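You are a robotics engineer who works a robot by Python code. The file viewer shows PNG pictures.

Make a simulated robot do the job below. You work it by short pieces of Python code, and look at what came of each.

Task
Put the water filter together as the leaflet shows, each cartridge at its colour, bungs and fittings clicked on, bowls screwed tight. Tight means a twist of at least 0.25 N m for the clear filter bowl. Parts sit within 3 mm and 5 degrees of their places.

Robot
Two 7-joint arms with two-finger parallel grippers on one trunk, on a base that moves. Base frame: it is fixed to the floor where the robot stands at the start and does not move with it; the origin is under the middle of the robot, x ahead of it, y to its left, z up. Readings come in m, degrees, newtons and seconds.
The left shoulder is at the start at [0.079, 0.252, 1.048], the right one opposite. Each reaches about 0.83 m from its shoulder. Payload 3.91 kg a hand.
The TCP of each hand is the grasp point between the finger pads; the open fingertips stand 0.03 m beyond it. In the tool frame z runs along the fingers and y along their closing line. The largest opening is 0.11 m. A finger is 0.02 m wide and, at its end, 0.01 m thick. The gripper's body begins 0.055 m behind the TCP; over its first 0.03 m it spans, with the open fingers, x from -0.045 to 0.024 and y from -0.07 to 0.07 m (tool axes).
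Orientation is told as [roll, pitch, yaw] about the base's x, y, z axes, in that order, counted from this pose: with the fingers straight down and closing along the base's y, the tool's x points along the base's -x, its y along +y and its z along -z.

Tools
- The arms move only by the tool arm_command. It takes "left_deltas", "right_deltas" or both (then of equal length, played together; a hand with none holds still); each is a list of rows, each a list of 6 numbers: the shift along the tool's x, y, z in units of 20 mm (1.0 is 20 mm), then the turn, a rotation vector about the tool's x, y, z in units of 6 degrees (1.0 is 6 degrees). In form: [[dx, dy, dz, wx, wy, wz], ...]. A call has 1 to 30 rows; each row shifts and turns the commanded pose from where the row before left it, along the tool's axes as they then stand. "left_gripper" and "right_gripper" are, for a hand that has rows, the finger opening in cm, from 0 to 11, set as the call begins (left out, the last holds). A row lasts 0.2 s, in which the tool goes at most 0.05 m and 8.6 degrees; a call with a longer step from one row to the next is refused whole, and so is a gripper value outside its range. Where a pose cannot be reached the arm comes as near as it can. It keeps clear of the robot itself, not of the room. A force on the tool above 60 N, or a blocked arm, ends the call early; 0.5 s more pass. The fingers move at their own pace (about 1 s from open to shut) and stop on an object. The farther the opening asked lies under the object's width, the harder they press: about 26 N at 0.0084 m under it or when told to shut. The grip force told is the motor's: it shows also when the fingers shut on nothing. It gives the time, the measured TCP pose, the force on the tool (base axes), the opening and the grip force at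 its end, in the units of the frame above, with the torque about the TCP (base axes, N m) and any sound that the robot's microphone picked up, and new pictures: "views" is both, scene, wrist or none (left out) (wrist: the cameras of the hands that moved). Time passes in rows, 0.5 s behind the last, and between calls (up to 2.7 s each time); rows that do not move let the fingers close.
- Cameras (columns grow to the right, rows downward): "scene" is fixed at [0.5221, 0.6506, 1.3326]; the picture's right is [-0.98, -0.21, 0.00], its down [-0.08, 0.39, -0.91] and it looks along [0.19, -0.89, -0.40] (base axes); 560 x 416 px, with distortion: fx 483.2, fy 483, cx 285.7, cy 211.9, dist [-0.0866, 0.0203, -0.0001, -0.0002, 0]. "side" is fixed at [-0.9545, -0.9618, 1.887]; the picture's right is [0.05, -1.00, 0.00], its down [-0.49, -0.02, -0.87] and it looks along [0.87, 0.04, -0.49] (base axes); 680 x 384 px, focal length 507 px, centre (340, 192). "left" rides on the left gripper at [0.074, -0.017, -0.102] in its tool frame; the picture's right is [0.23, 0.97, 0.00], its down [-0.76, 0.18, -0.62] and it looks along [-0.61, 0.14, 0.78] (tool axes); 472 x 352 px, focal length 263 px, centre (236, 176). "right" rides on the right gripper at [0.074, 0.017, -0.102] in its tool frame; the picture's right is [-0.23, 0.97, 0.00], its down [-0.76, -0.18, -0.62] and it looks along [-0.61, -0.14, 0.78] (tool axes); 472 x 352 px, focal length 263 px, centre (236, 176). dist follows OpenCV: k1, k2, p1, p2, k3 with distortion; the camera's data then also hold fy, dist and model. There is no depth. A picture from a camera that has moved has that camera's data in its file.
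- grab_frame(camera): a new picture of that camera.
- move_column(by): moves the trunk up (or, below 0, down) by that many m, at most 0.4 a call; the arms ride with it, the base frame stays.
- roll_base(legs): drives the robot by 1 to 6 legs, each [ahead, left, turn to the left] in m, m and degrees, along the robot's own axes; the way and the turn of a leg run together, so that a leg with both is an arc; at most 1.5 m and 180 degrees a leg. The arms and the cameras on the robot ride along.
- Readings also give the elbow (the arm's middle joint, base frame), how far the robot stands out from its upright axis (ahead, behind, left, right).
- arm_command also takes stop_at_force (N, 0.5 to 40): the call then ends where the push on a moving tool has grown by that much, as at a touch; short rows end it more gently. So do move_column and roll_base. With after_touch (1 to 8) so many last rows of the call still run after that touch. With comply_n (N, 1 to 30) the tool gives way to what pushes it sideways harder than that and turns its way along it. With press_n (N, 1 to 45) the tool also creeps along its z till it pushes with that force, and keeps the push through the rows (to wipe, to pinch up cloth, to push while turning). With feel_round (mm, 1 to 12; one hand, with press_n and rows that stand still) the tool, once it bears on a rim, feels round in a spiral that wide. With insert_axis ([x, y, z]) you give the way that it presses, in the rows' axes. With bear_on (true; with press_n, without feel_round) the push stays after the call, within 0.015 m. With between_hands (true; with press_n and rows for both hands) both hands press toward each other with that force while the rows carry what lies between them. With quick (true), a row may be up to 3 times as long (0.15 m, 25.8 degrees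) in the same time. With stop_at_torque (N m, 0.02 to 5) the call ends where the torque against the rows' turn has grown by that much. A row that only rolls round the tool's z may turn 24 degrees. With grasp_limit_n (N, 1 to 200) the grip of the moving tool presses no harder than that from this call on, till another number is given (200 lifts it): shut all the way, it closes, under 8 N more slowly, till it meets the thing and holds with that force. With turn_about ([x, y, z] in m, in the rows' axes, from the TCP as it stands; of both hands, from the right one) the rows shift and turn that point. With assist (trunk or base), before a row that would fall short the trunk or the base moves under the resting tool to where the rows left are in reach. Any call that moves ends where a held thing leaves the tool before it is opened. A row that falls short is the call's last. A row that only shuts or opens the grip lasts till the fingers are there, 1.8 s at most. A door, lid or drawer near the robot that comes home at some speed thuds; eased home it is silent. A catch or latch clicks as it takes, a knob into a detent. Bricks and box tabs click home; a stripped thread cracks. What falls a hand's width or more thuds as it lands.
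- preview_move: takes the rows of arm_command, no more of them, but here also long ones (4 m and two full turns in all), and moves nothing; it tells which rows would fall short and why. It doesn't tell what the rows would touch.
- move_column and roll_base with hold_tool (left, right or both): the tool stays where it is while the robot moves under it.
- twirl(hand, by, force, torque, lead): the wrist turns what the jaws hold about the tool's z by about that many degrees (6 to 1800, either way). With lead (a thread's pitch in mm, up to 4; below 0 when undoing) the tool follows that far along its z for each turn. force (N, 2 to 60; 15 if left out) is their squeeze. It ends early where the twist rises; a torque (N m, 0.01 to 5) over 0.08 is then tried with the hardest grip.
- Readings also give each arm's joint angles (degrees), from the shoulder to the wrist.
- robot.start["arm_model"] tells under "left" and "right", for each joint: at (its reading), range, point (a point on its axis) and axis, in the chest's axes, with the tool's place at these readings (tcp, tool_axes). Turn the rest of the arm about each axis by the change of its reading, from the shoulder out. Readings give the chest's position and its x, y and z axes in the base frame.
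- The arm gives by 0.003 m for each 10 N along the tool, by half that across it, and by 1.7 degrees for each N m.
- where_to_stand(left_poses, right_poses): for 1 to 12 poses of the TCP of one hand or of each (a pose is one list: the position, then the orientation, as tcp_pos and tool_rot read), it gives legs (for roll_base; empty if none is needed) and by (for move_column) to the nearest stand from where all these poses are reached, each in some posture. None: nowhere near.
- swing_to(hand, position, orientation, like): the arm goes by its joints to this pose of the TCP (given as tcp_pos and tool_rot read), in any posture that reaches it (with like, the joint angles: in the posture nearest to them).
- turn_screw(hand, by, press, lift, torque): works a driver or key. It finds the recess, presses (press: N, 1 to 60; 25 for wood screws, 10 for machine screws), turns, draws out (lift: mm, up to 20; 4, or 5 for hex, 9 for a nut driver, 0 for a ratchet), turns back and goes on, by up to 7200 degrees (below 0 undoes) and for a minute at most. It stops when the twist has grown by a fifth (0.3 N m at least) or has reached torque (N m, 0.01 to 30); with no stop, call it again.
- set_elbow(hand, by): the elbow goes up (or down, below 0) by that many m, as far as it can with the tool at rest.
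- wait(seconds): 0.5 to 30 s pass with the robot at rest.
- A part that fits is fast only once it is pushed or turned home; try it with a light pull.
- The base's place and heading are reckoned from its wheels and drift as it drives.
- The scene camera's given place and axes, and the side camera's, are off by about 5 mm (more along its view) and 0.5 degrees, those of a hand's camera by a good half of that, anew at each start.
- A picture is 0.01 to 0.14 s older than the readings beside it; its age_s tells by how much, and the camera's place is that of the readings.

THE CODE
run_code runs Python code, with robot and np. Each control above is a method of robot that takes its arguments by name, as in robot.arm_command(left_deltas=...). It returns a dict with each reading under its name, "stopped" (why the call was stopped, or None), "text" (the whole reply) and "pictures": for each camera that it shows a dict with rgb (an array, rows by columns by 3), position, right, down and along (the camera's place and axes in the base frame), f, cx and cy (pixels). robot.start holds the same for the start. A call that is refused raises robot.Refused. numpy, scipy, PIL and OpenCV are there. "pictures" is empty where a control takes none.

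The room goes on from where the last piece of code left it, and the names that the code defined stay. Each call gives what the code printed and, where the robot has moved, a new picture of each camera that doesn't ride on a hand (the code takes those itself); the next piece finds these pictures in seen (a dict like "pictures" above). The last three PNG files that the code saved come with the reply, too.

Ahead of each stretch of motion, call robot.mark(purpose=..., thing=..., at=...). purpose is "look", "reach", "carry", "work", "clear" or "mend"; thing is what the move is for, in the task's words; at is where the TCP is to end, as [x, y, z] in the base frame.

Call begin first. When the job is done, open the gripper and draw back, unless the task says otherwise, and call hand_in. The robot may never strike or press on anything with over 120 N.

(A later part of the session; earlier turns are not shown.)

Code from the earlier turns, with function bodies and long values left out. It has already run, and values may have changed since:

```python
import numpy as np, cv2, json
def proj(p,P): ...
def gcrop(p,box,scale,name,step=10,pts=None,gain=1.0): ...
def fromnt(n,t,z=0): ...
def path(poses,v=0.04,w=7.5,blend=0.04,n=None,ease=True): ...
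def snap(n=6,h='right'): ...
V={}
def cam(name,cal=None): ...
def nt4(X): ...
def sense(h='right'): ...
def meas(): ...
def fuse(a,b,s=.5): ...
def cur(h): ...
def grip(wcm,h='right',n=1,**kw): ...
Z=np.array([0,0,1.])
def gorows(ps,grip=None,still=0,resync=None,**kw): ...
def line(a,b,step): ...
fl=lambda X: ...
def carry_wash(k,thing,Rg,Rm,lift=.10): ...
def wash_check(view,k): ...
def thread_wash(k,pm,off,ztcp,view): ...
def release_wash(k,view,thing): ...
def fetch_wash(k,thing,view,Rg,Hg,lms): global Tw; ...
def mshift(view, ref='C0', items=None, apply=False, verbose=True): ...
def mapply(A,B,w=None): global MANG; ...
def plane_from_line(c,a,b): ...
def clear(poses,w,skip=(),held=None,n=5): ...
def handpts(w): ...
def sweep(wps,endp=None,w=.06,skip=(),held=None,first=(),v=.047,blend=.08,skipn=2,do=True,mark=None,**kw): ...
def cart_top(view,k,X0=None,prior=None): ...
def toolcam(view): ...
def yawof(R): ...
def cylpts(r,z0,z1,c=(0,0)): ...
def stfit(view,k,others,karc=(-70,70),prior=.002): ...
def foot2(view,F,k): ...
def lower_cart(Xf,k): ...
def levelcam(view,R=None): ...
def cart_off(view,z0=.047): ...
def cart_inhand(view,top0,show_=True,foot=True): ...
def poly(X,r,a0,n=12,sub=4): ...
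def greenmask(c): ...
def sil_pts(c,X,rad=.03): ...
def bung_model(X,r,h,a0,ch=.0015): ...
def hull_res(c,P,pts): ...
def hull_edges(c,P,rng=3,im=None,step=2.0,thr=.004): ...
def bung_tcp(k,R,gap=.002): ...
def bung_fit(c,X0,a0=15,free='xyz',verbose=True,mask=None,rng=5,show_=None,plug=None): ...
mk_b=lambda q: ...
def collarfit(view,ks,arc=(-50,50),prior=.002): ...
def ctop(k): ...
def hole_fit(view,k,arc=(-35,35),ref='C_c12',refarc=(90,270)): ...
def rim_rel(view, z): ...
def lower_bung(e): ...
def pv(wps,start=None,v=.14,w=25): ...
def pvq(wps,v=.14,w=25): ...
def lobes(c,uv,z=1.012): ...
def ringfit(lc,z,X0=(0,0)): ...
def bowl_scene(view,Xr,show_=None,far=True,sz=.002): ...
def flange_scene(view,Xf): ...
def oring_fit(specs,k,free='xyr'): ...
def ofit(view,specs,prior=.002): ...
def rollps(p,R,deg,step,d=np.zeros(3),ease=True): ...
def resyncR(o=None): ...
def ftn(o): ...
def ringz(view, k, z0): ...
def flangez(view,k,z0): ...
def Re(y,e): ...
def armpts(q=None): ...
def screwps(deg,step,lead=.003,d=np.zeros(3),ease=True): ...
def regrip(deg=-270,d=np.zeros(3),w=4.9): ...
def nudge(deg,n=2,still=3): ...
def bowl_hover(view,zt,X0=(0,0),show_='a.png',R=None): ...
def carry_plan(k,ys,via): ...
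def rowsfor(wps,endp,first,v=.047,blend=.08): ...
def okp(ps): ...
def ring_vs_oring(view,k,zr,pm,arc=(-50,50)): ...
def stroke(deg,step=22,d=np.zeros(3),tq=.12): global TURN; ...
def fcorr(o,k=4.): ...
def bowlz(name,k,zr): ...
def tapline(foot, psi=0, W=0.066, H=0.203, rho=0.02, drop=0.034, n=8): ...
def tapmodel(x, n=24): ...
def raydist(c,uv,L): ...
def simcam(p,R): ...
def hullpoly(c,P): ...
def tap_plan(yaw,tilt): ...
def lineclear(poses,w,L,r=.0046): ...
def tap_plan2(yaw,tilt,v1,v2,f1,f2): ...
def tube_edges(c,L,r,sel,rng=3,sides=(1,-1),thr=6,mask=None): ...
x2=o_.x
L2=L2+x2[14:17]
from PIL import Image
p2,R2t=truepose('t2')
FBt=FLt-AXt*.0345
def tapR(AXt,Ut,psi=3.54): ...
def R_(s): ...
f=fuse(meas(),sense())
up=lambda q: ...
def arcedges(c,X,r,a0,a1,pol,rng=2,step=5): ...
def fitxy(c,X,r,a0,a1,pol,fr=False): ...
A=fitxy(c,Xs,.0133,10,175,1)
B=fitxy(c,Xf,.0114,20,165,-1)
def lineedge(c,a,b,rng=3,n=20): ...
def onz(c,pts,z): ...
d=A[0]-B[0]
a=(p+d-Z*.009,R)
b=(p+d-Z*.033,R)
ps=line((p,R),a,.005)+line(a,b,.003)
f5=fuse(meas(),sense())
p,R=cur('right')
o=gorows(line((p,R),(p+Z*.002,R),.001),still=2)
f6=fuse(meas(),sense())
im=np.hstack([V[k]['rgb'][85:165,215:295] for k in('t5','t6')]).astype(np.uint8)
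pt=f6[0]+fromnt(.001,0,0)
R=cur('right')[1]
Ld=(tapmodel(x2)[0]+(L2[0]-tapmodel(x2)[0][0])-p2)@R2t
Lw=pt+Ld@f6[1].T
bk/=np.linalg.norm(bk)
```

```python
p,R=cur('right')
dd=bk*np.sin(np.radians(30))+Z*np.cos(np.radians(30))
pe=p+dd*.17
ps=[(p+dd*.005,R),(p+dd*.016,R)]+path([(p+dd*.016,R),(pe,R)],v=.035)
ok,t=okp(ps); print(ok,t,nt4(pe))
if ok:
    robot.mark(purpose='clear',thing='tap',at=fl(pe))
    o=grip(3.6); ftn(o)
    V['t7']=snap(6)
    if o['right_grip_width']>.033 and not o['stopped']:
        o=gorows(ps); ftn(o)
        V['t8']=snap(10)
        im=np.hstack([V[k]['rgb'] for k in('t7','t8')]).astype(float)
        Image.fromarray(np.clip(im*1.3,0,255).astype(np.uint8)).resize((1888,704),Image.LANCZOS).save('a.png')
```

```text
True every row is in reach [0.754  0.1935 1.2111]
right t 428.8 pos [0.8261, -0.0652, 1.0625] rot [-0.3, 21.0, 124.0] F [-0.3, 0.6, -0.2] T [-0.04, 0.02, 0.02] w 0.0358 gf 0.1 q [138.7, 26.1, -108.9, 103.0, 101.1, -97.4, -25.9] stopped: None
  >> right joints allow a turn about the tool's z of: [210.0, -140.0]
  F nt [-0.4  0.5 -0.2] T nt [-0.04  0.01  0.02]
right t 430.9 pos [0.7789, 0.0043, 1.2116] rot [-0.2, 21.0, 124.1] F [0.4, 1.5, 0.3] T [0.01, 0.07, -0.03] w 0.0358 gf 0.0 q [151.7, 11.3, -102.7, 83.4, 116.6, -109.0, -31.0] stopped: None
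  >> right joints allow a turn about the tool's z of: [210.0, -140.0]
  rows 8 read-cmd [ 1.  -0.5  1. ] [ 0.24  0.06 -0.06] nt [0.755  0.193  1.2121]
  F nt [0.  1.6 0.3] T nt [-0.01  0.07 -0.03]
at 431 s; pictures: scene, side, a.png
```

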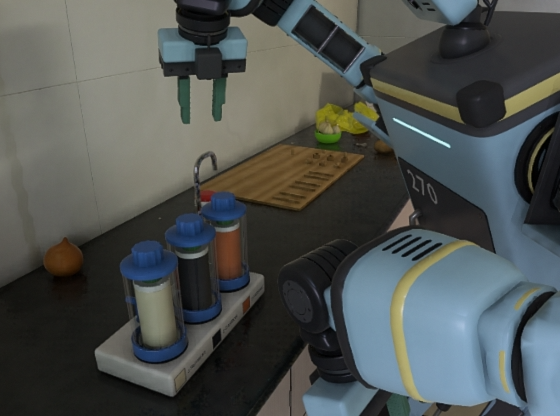

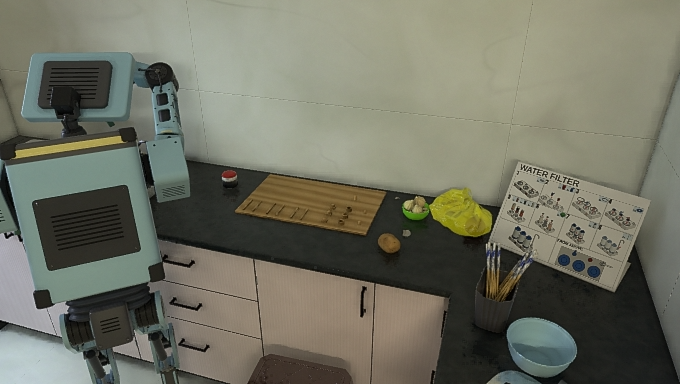

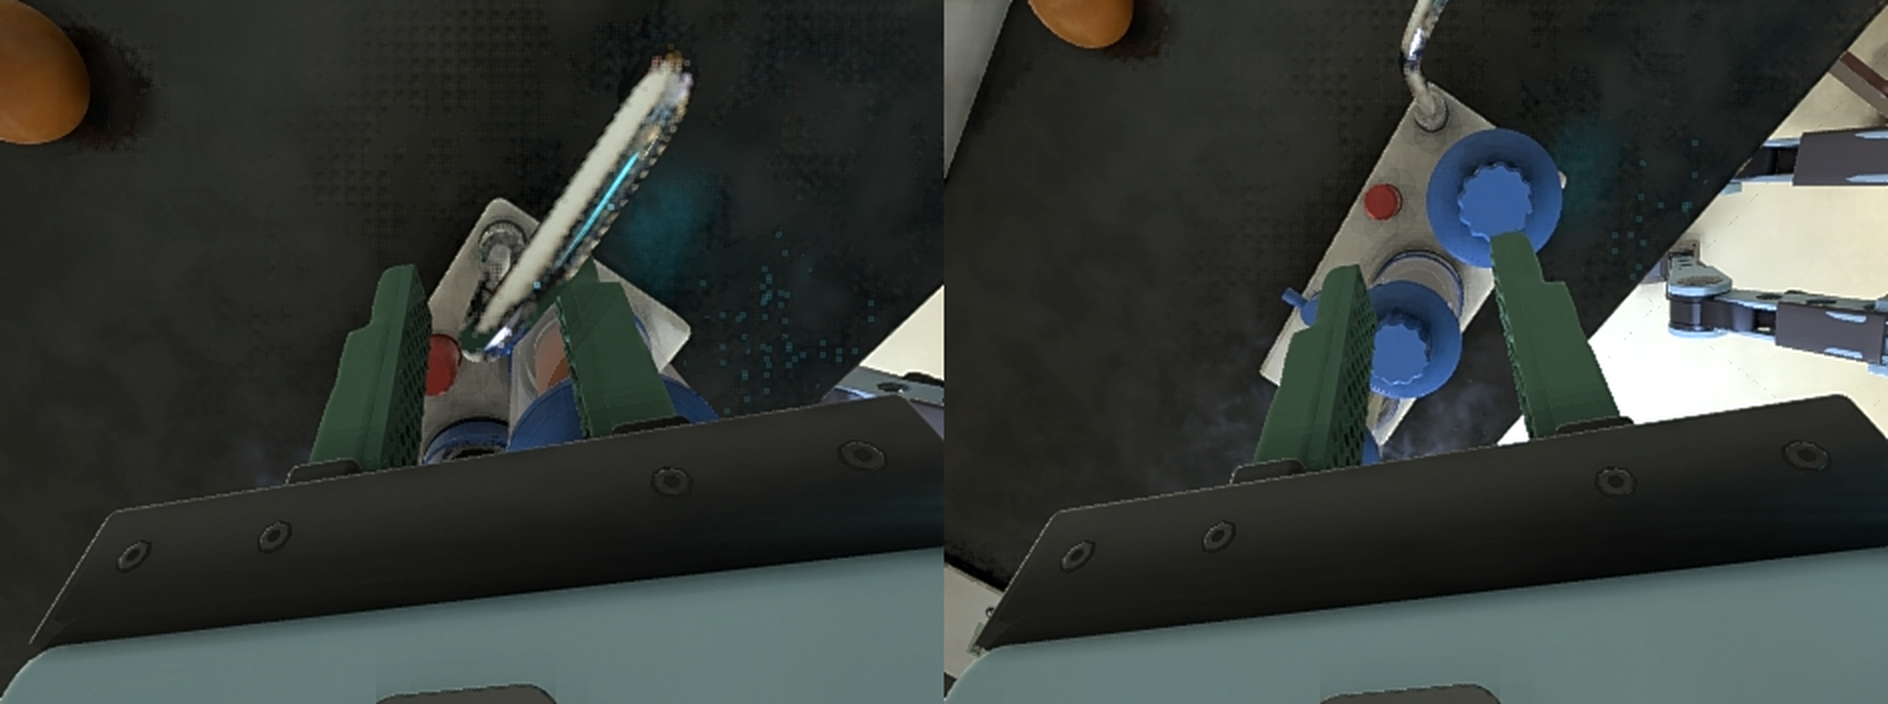

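```python
def avgcam(name,n=8):
    P=[robot.grab_frame(camera=name)['pictures'][name] for _ in range(n)]; p=dict(P[-1]); p['rgb']=np.mean([q['rgb'].astype(float) for q in P],0); return p
V['C_end']=avgcam('scene'); V['S_end']=avgcam('side',12)
cc=cam('C_end')
gcrop(V['C_end'],(80,130,300,410),3.6,'a.png',step=20,pts=proj(cc,Lw[::12]),gain=1.5)
gcrop(V['S_end'],(485,155,655,295),8,'b.png',step=20,gain=1.2)
s0=robot.start['pictures']
top=np.hstack([s0['side']['rgb'],V['S_end']['rgb']])
bot=np.hstack([s0['scene']['rgb'],V['C_end']['rgb']]); bot=np.pad(bot,((0,0),(0,top.shape[1]-bot.shape[1]),(0,0)))
Image.fromarray(np.clip(np.vstack([top,bot])*1.2,0,255).astype(np.uint8)).save('c.png')
print(list(V.keys()))
```

```text
['a1', 'C0', 'S0', 'L0', 'R0', 'R1', 'R2', 'a2', 'a3', 'a4', 'm1', 'C_m1', 'm2', 'm3', 'e1', 'C_e1', 'S_e1', 'e2', 'e3', 'm4', 'C_m4', 'm5', 'm6', 'C_r', 'S_r', 'r1', 'r2', 'r3', 'r4', 'C_r4', 'r5', 'r6', 'r7', 'r8', 'r9', 'C_r9', 'r10', 'r11', 'r12', 'r13', 'r14', 'r15', 'C_r15', 'r16', 'C_r16', 'r17', 'r18', 'w1', 'w2', 'w3', 'w4', 'w5', 'C_w5', 'w6', 'w7', 'w8', 'C_w8', 'w9', 'w10', 'w11', 'C_w11', 'w12', 'w13', 'w14', 'w15', 'w16', 'w17', 'C_w17', 'w18', 'w19', 'c1', 'C_now', 'S_now', 'c2', 'c3', 'C_c3', 'c4', 'C_c4', 'c5', 'c6', 'c7', 'C_c7', 'c8', 'C_c8', 'C_now2', 'S_now2', 'c9', 'c10', 'c11', 'C_c11', 'c12', 'C_c12', 'b1', 'b2', 'b3', 'C_b3', 'b4', 'C_b4', 'b5', 'C_b5', 'b6', 'C_b6', 'b7', 'b8', 'b9', 'C_b9', 'b10', 'C_b10', 'b11', 'b12', 'C_b12', 'b13', 'b14', 'b15', 'C_b15', 'b16', 'C_b16', 'b17', 'b18', 'C_b18', 'k1', 'k2', 'C_k2', 'k3', 'C_k3', 'k4', 'C_k4', 'k5', 'C_k5', 'k6', 'C_k6', 'k7', 'C_k7', 'k8', 'k9', 'C_k9', 'k10', 'C_k10', 'C_k11', 'C_k12', 'C_k13', 'k13', 'k14', 'C_k15', 'k16', 'k17', 'k18', 'k19', 'C_k19', 'k20', 'C_k20', 'k21', 'C_k21',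 'C_k22', 'C_k23', 'C_k24', 'C_k25', 'k26', 'k27', 'k28', 'C_k28', 'k29', 'C_k29', 'k29b', 'k30', 'C_k30', 'C_k31', 'C_k32', 'C_k33', 'C_k34', 'S_t', 'C_t', 't1', 'C_t1', 'S_t1', 't2', 't3', 't4', 't5', 't6', 't7', 't8', 'C_end', 'S_end']
at 431 s; pictures: a.png, b.png, c.png
```

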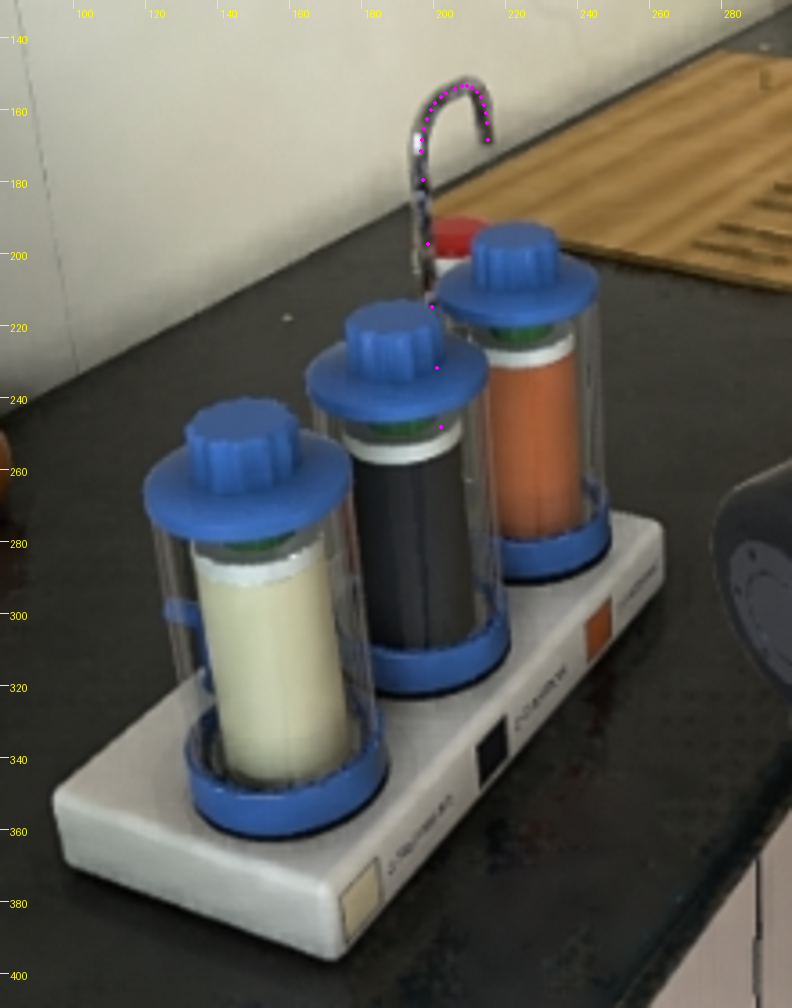

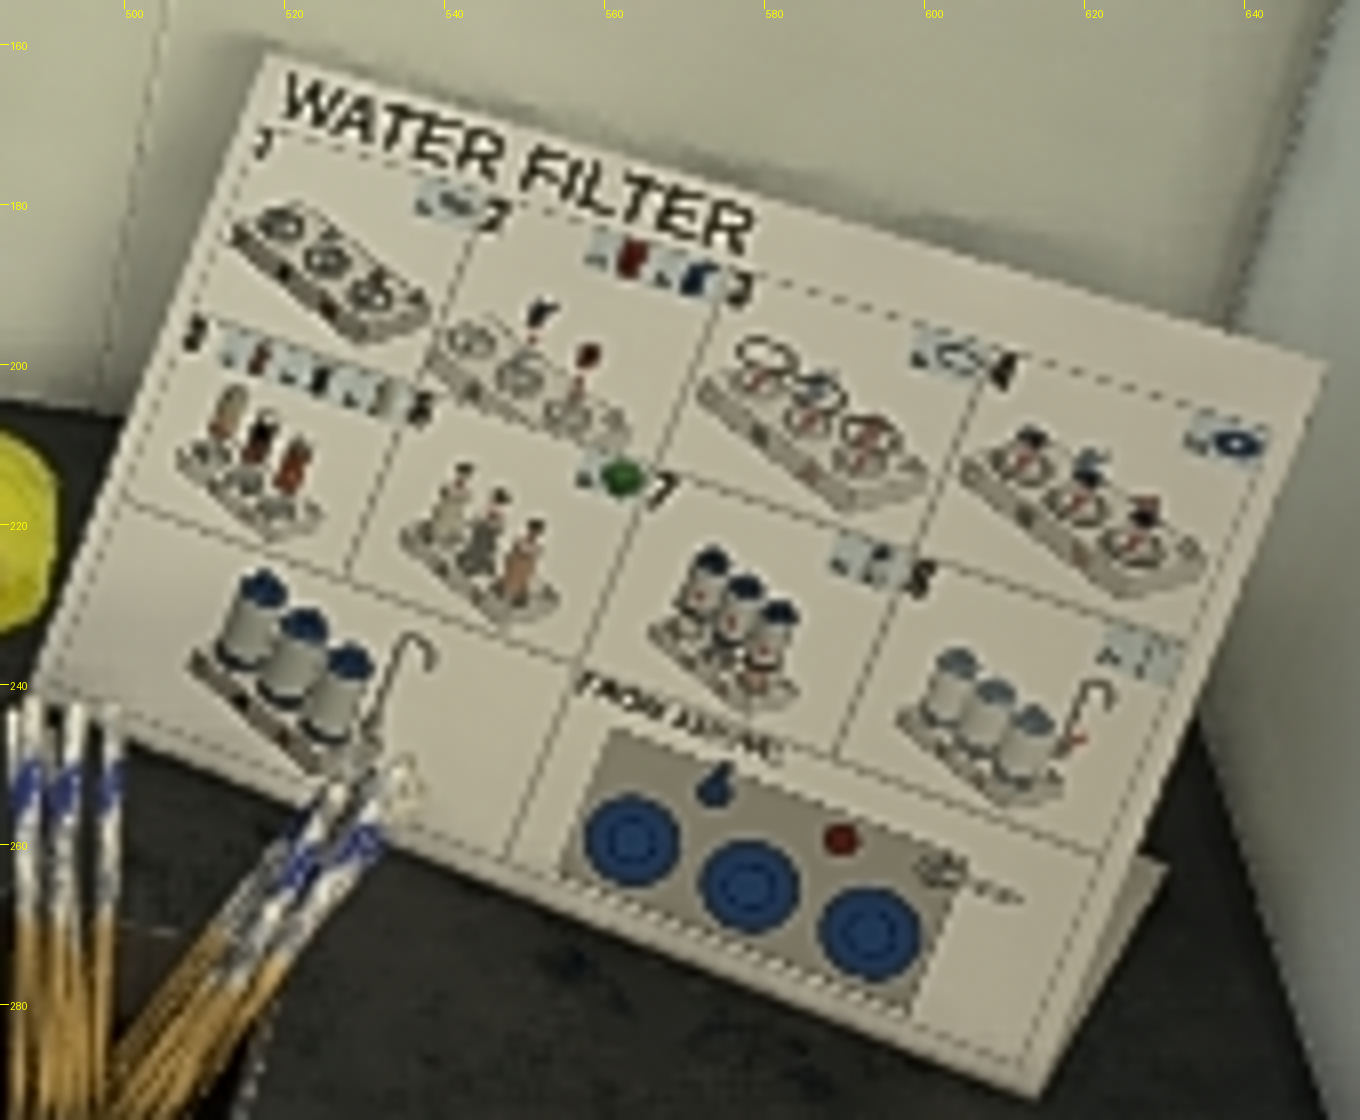

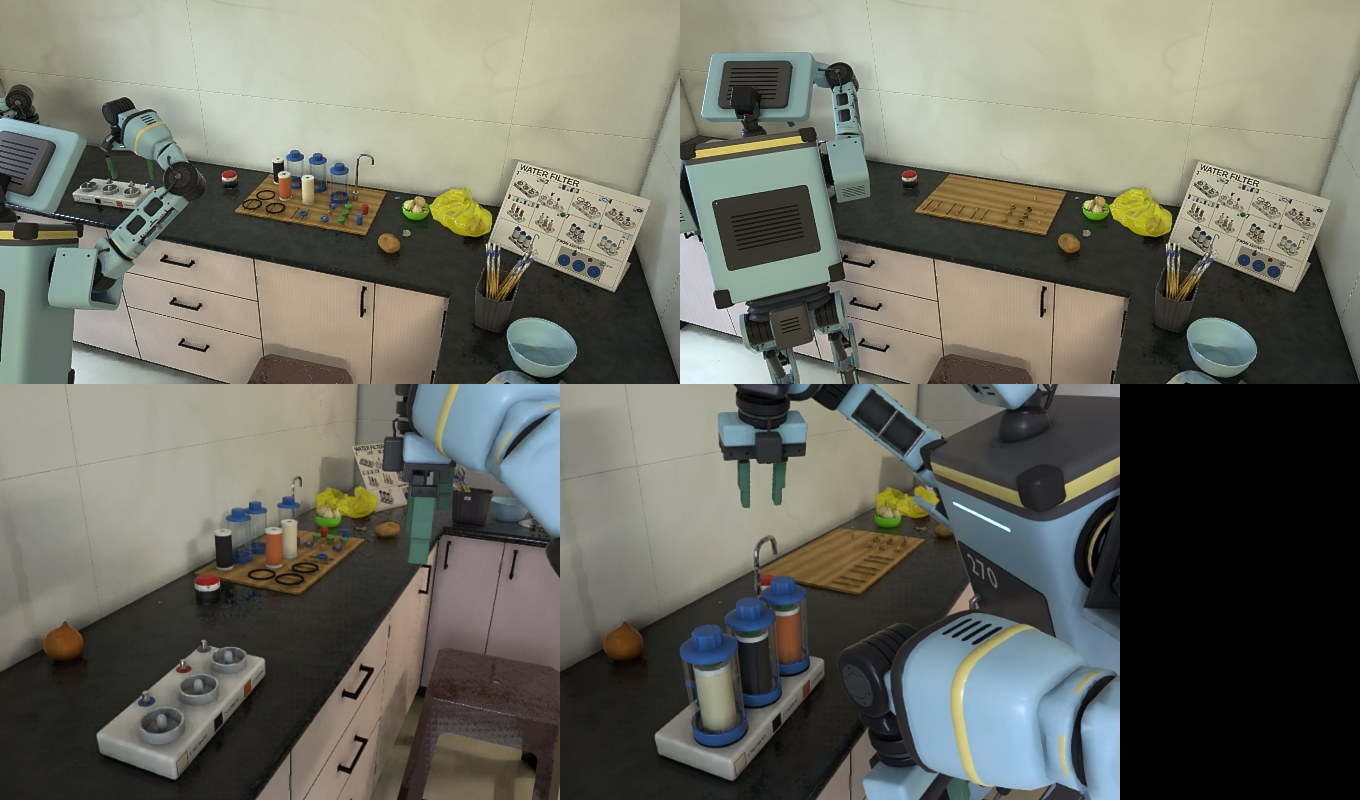

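Request:
hand_in()

```text
Handed in.
```

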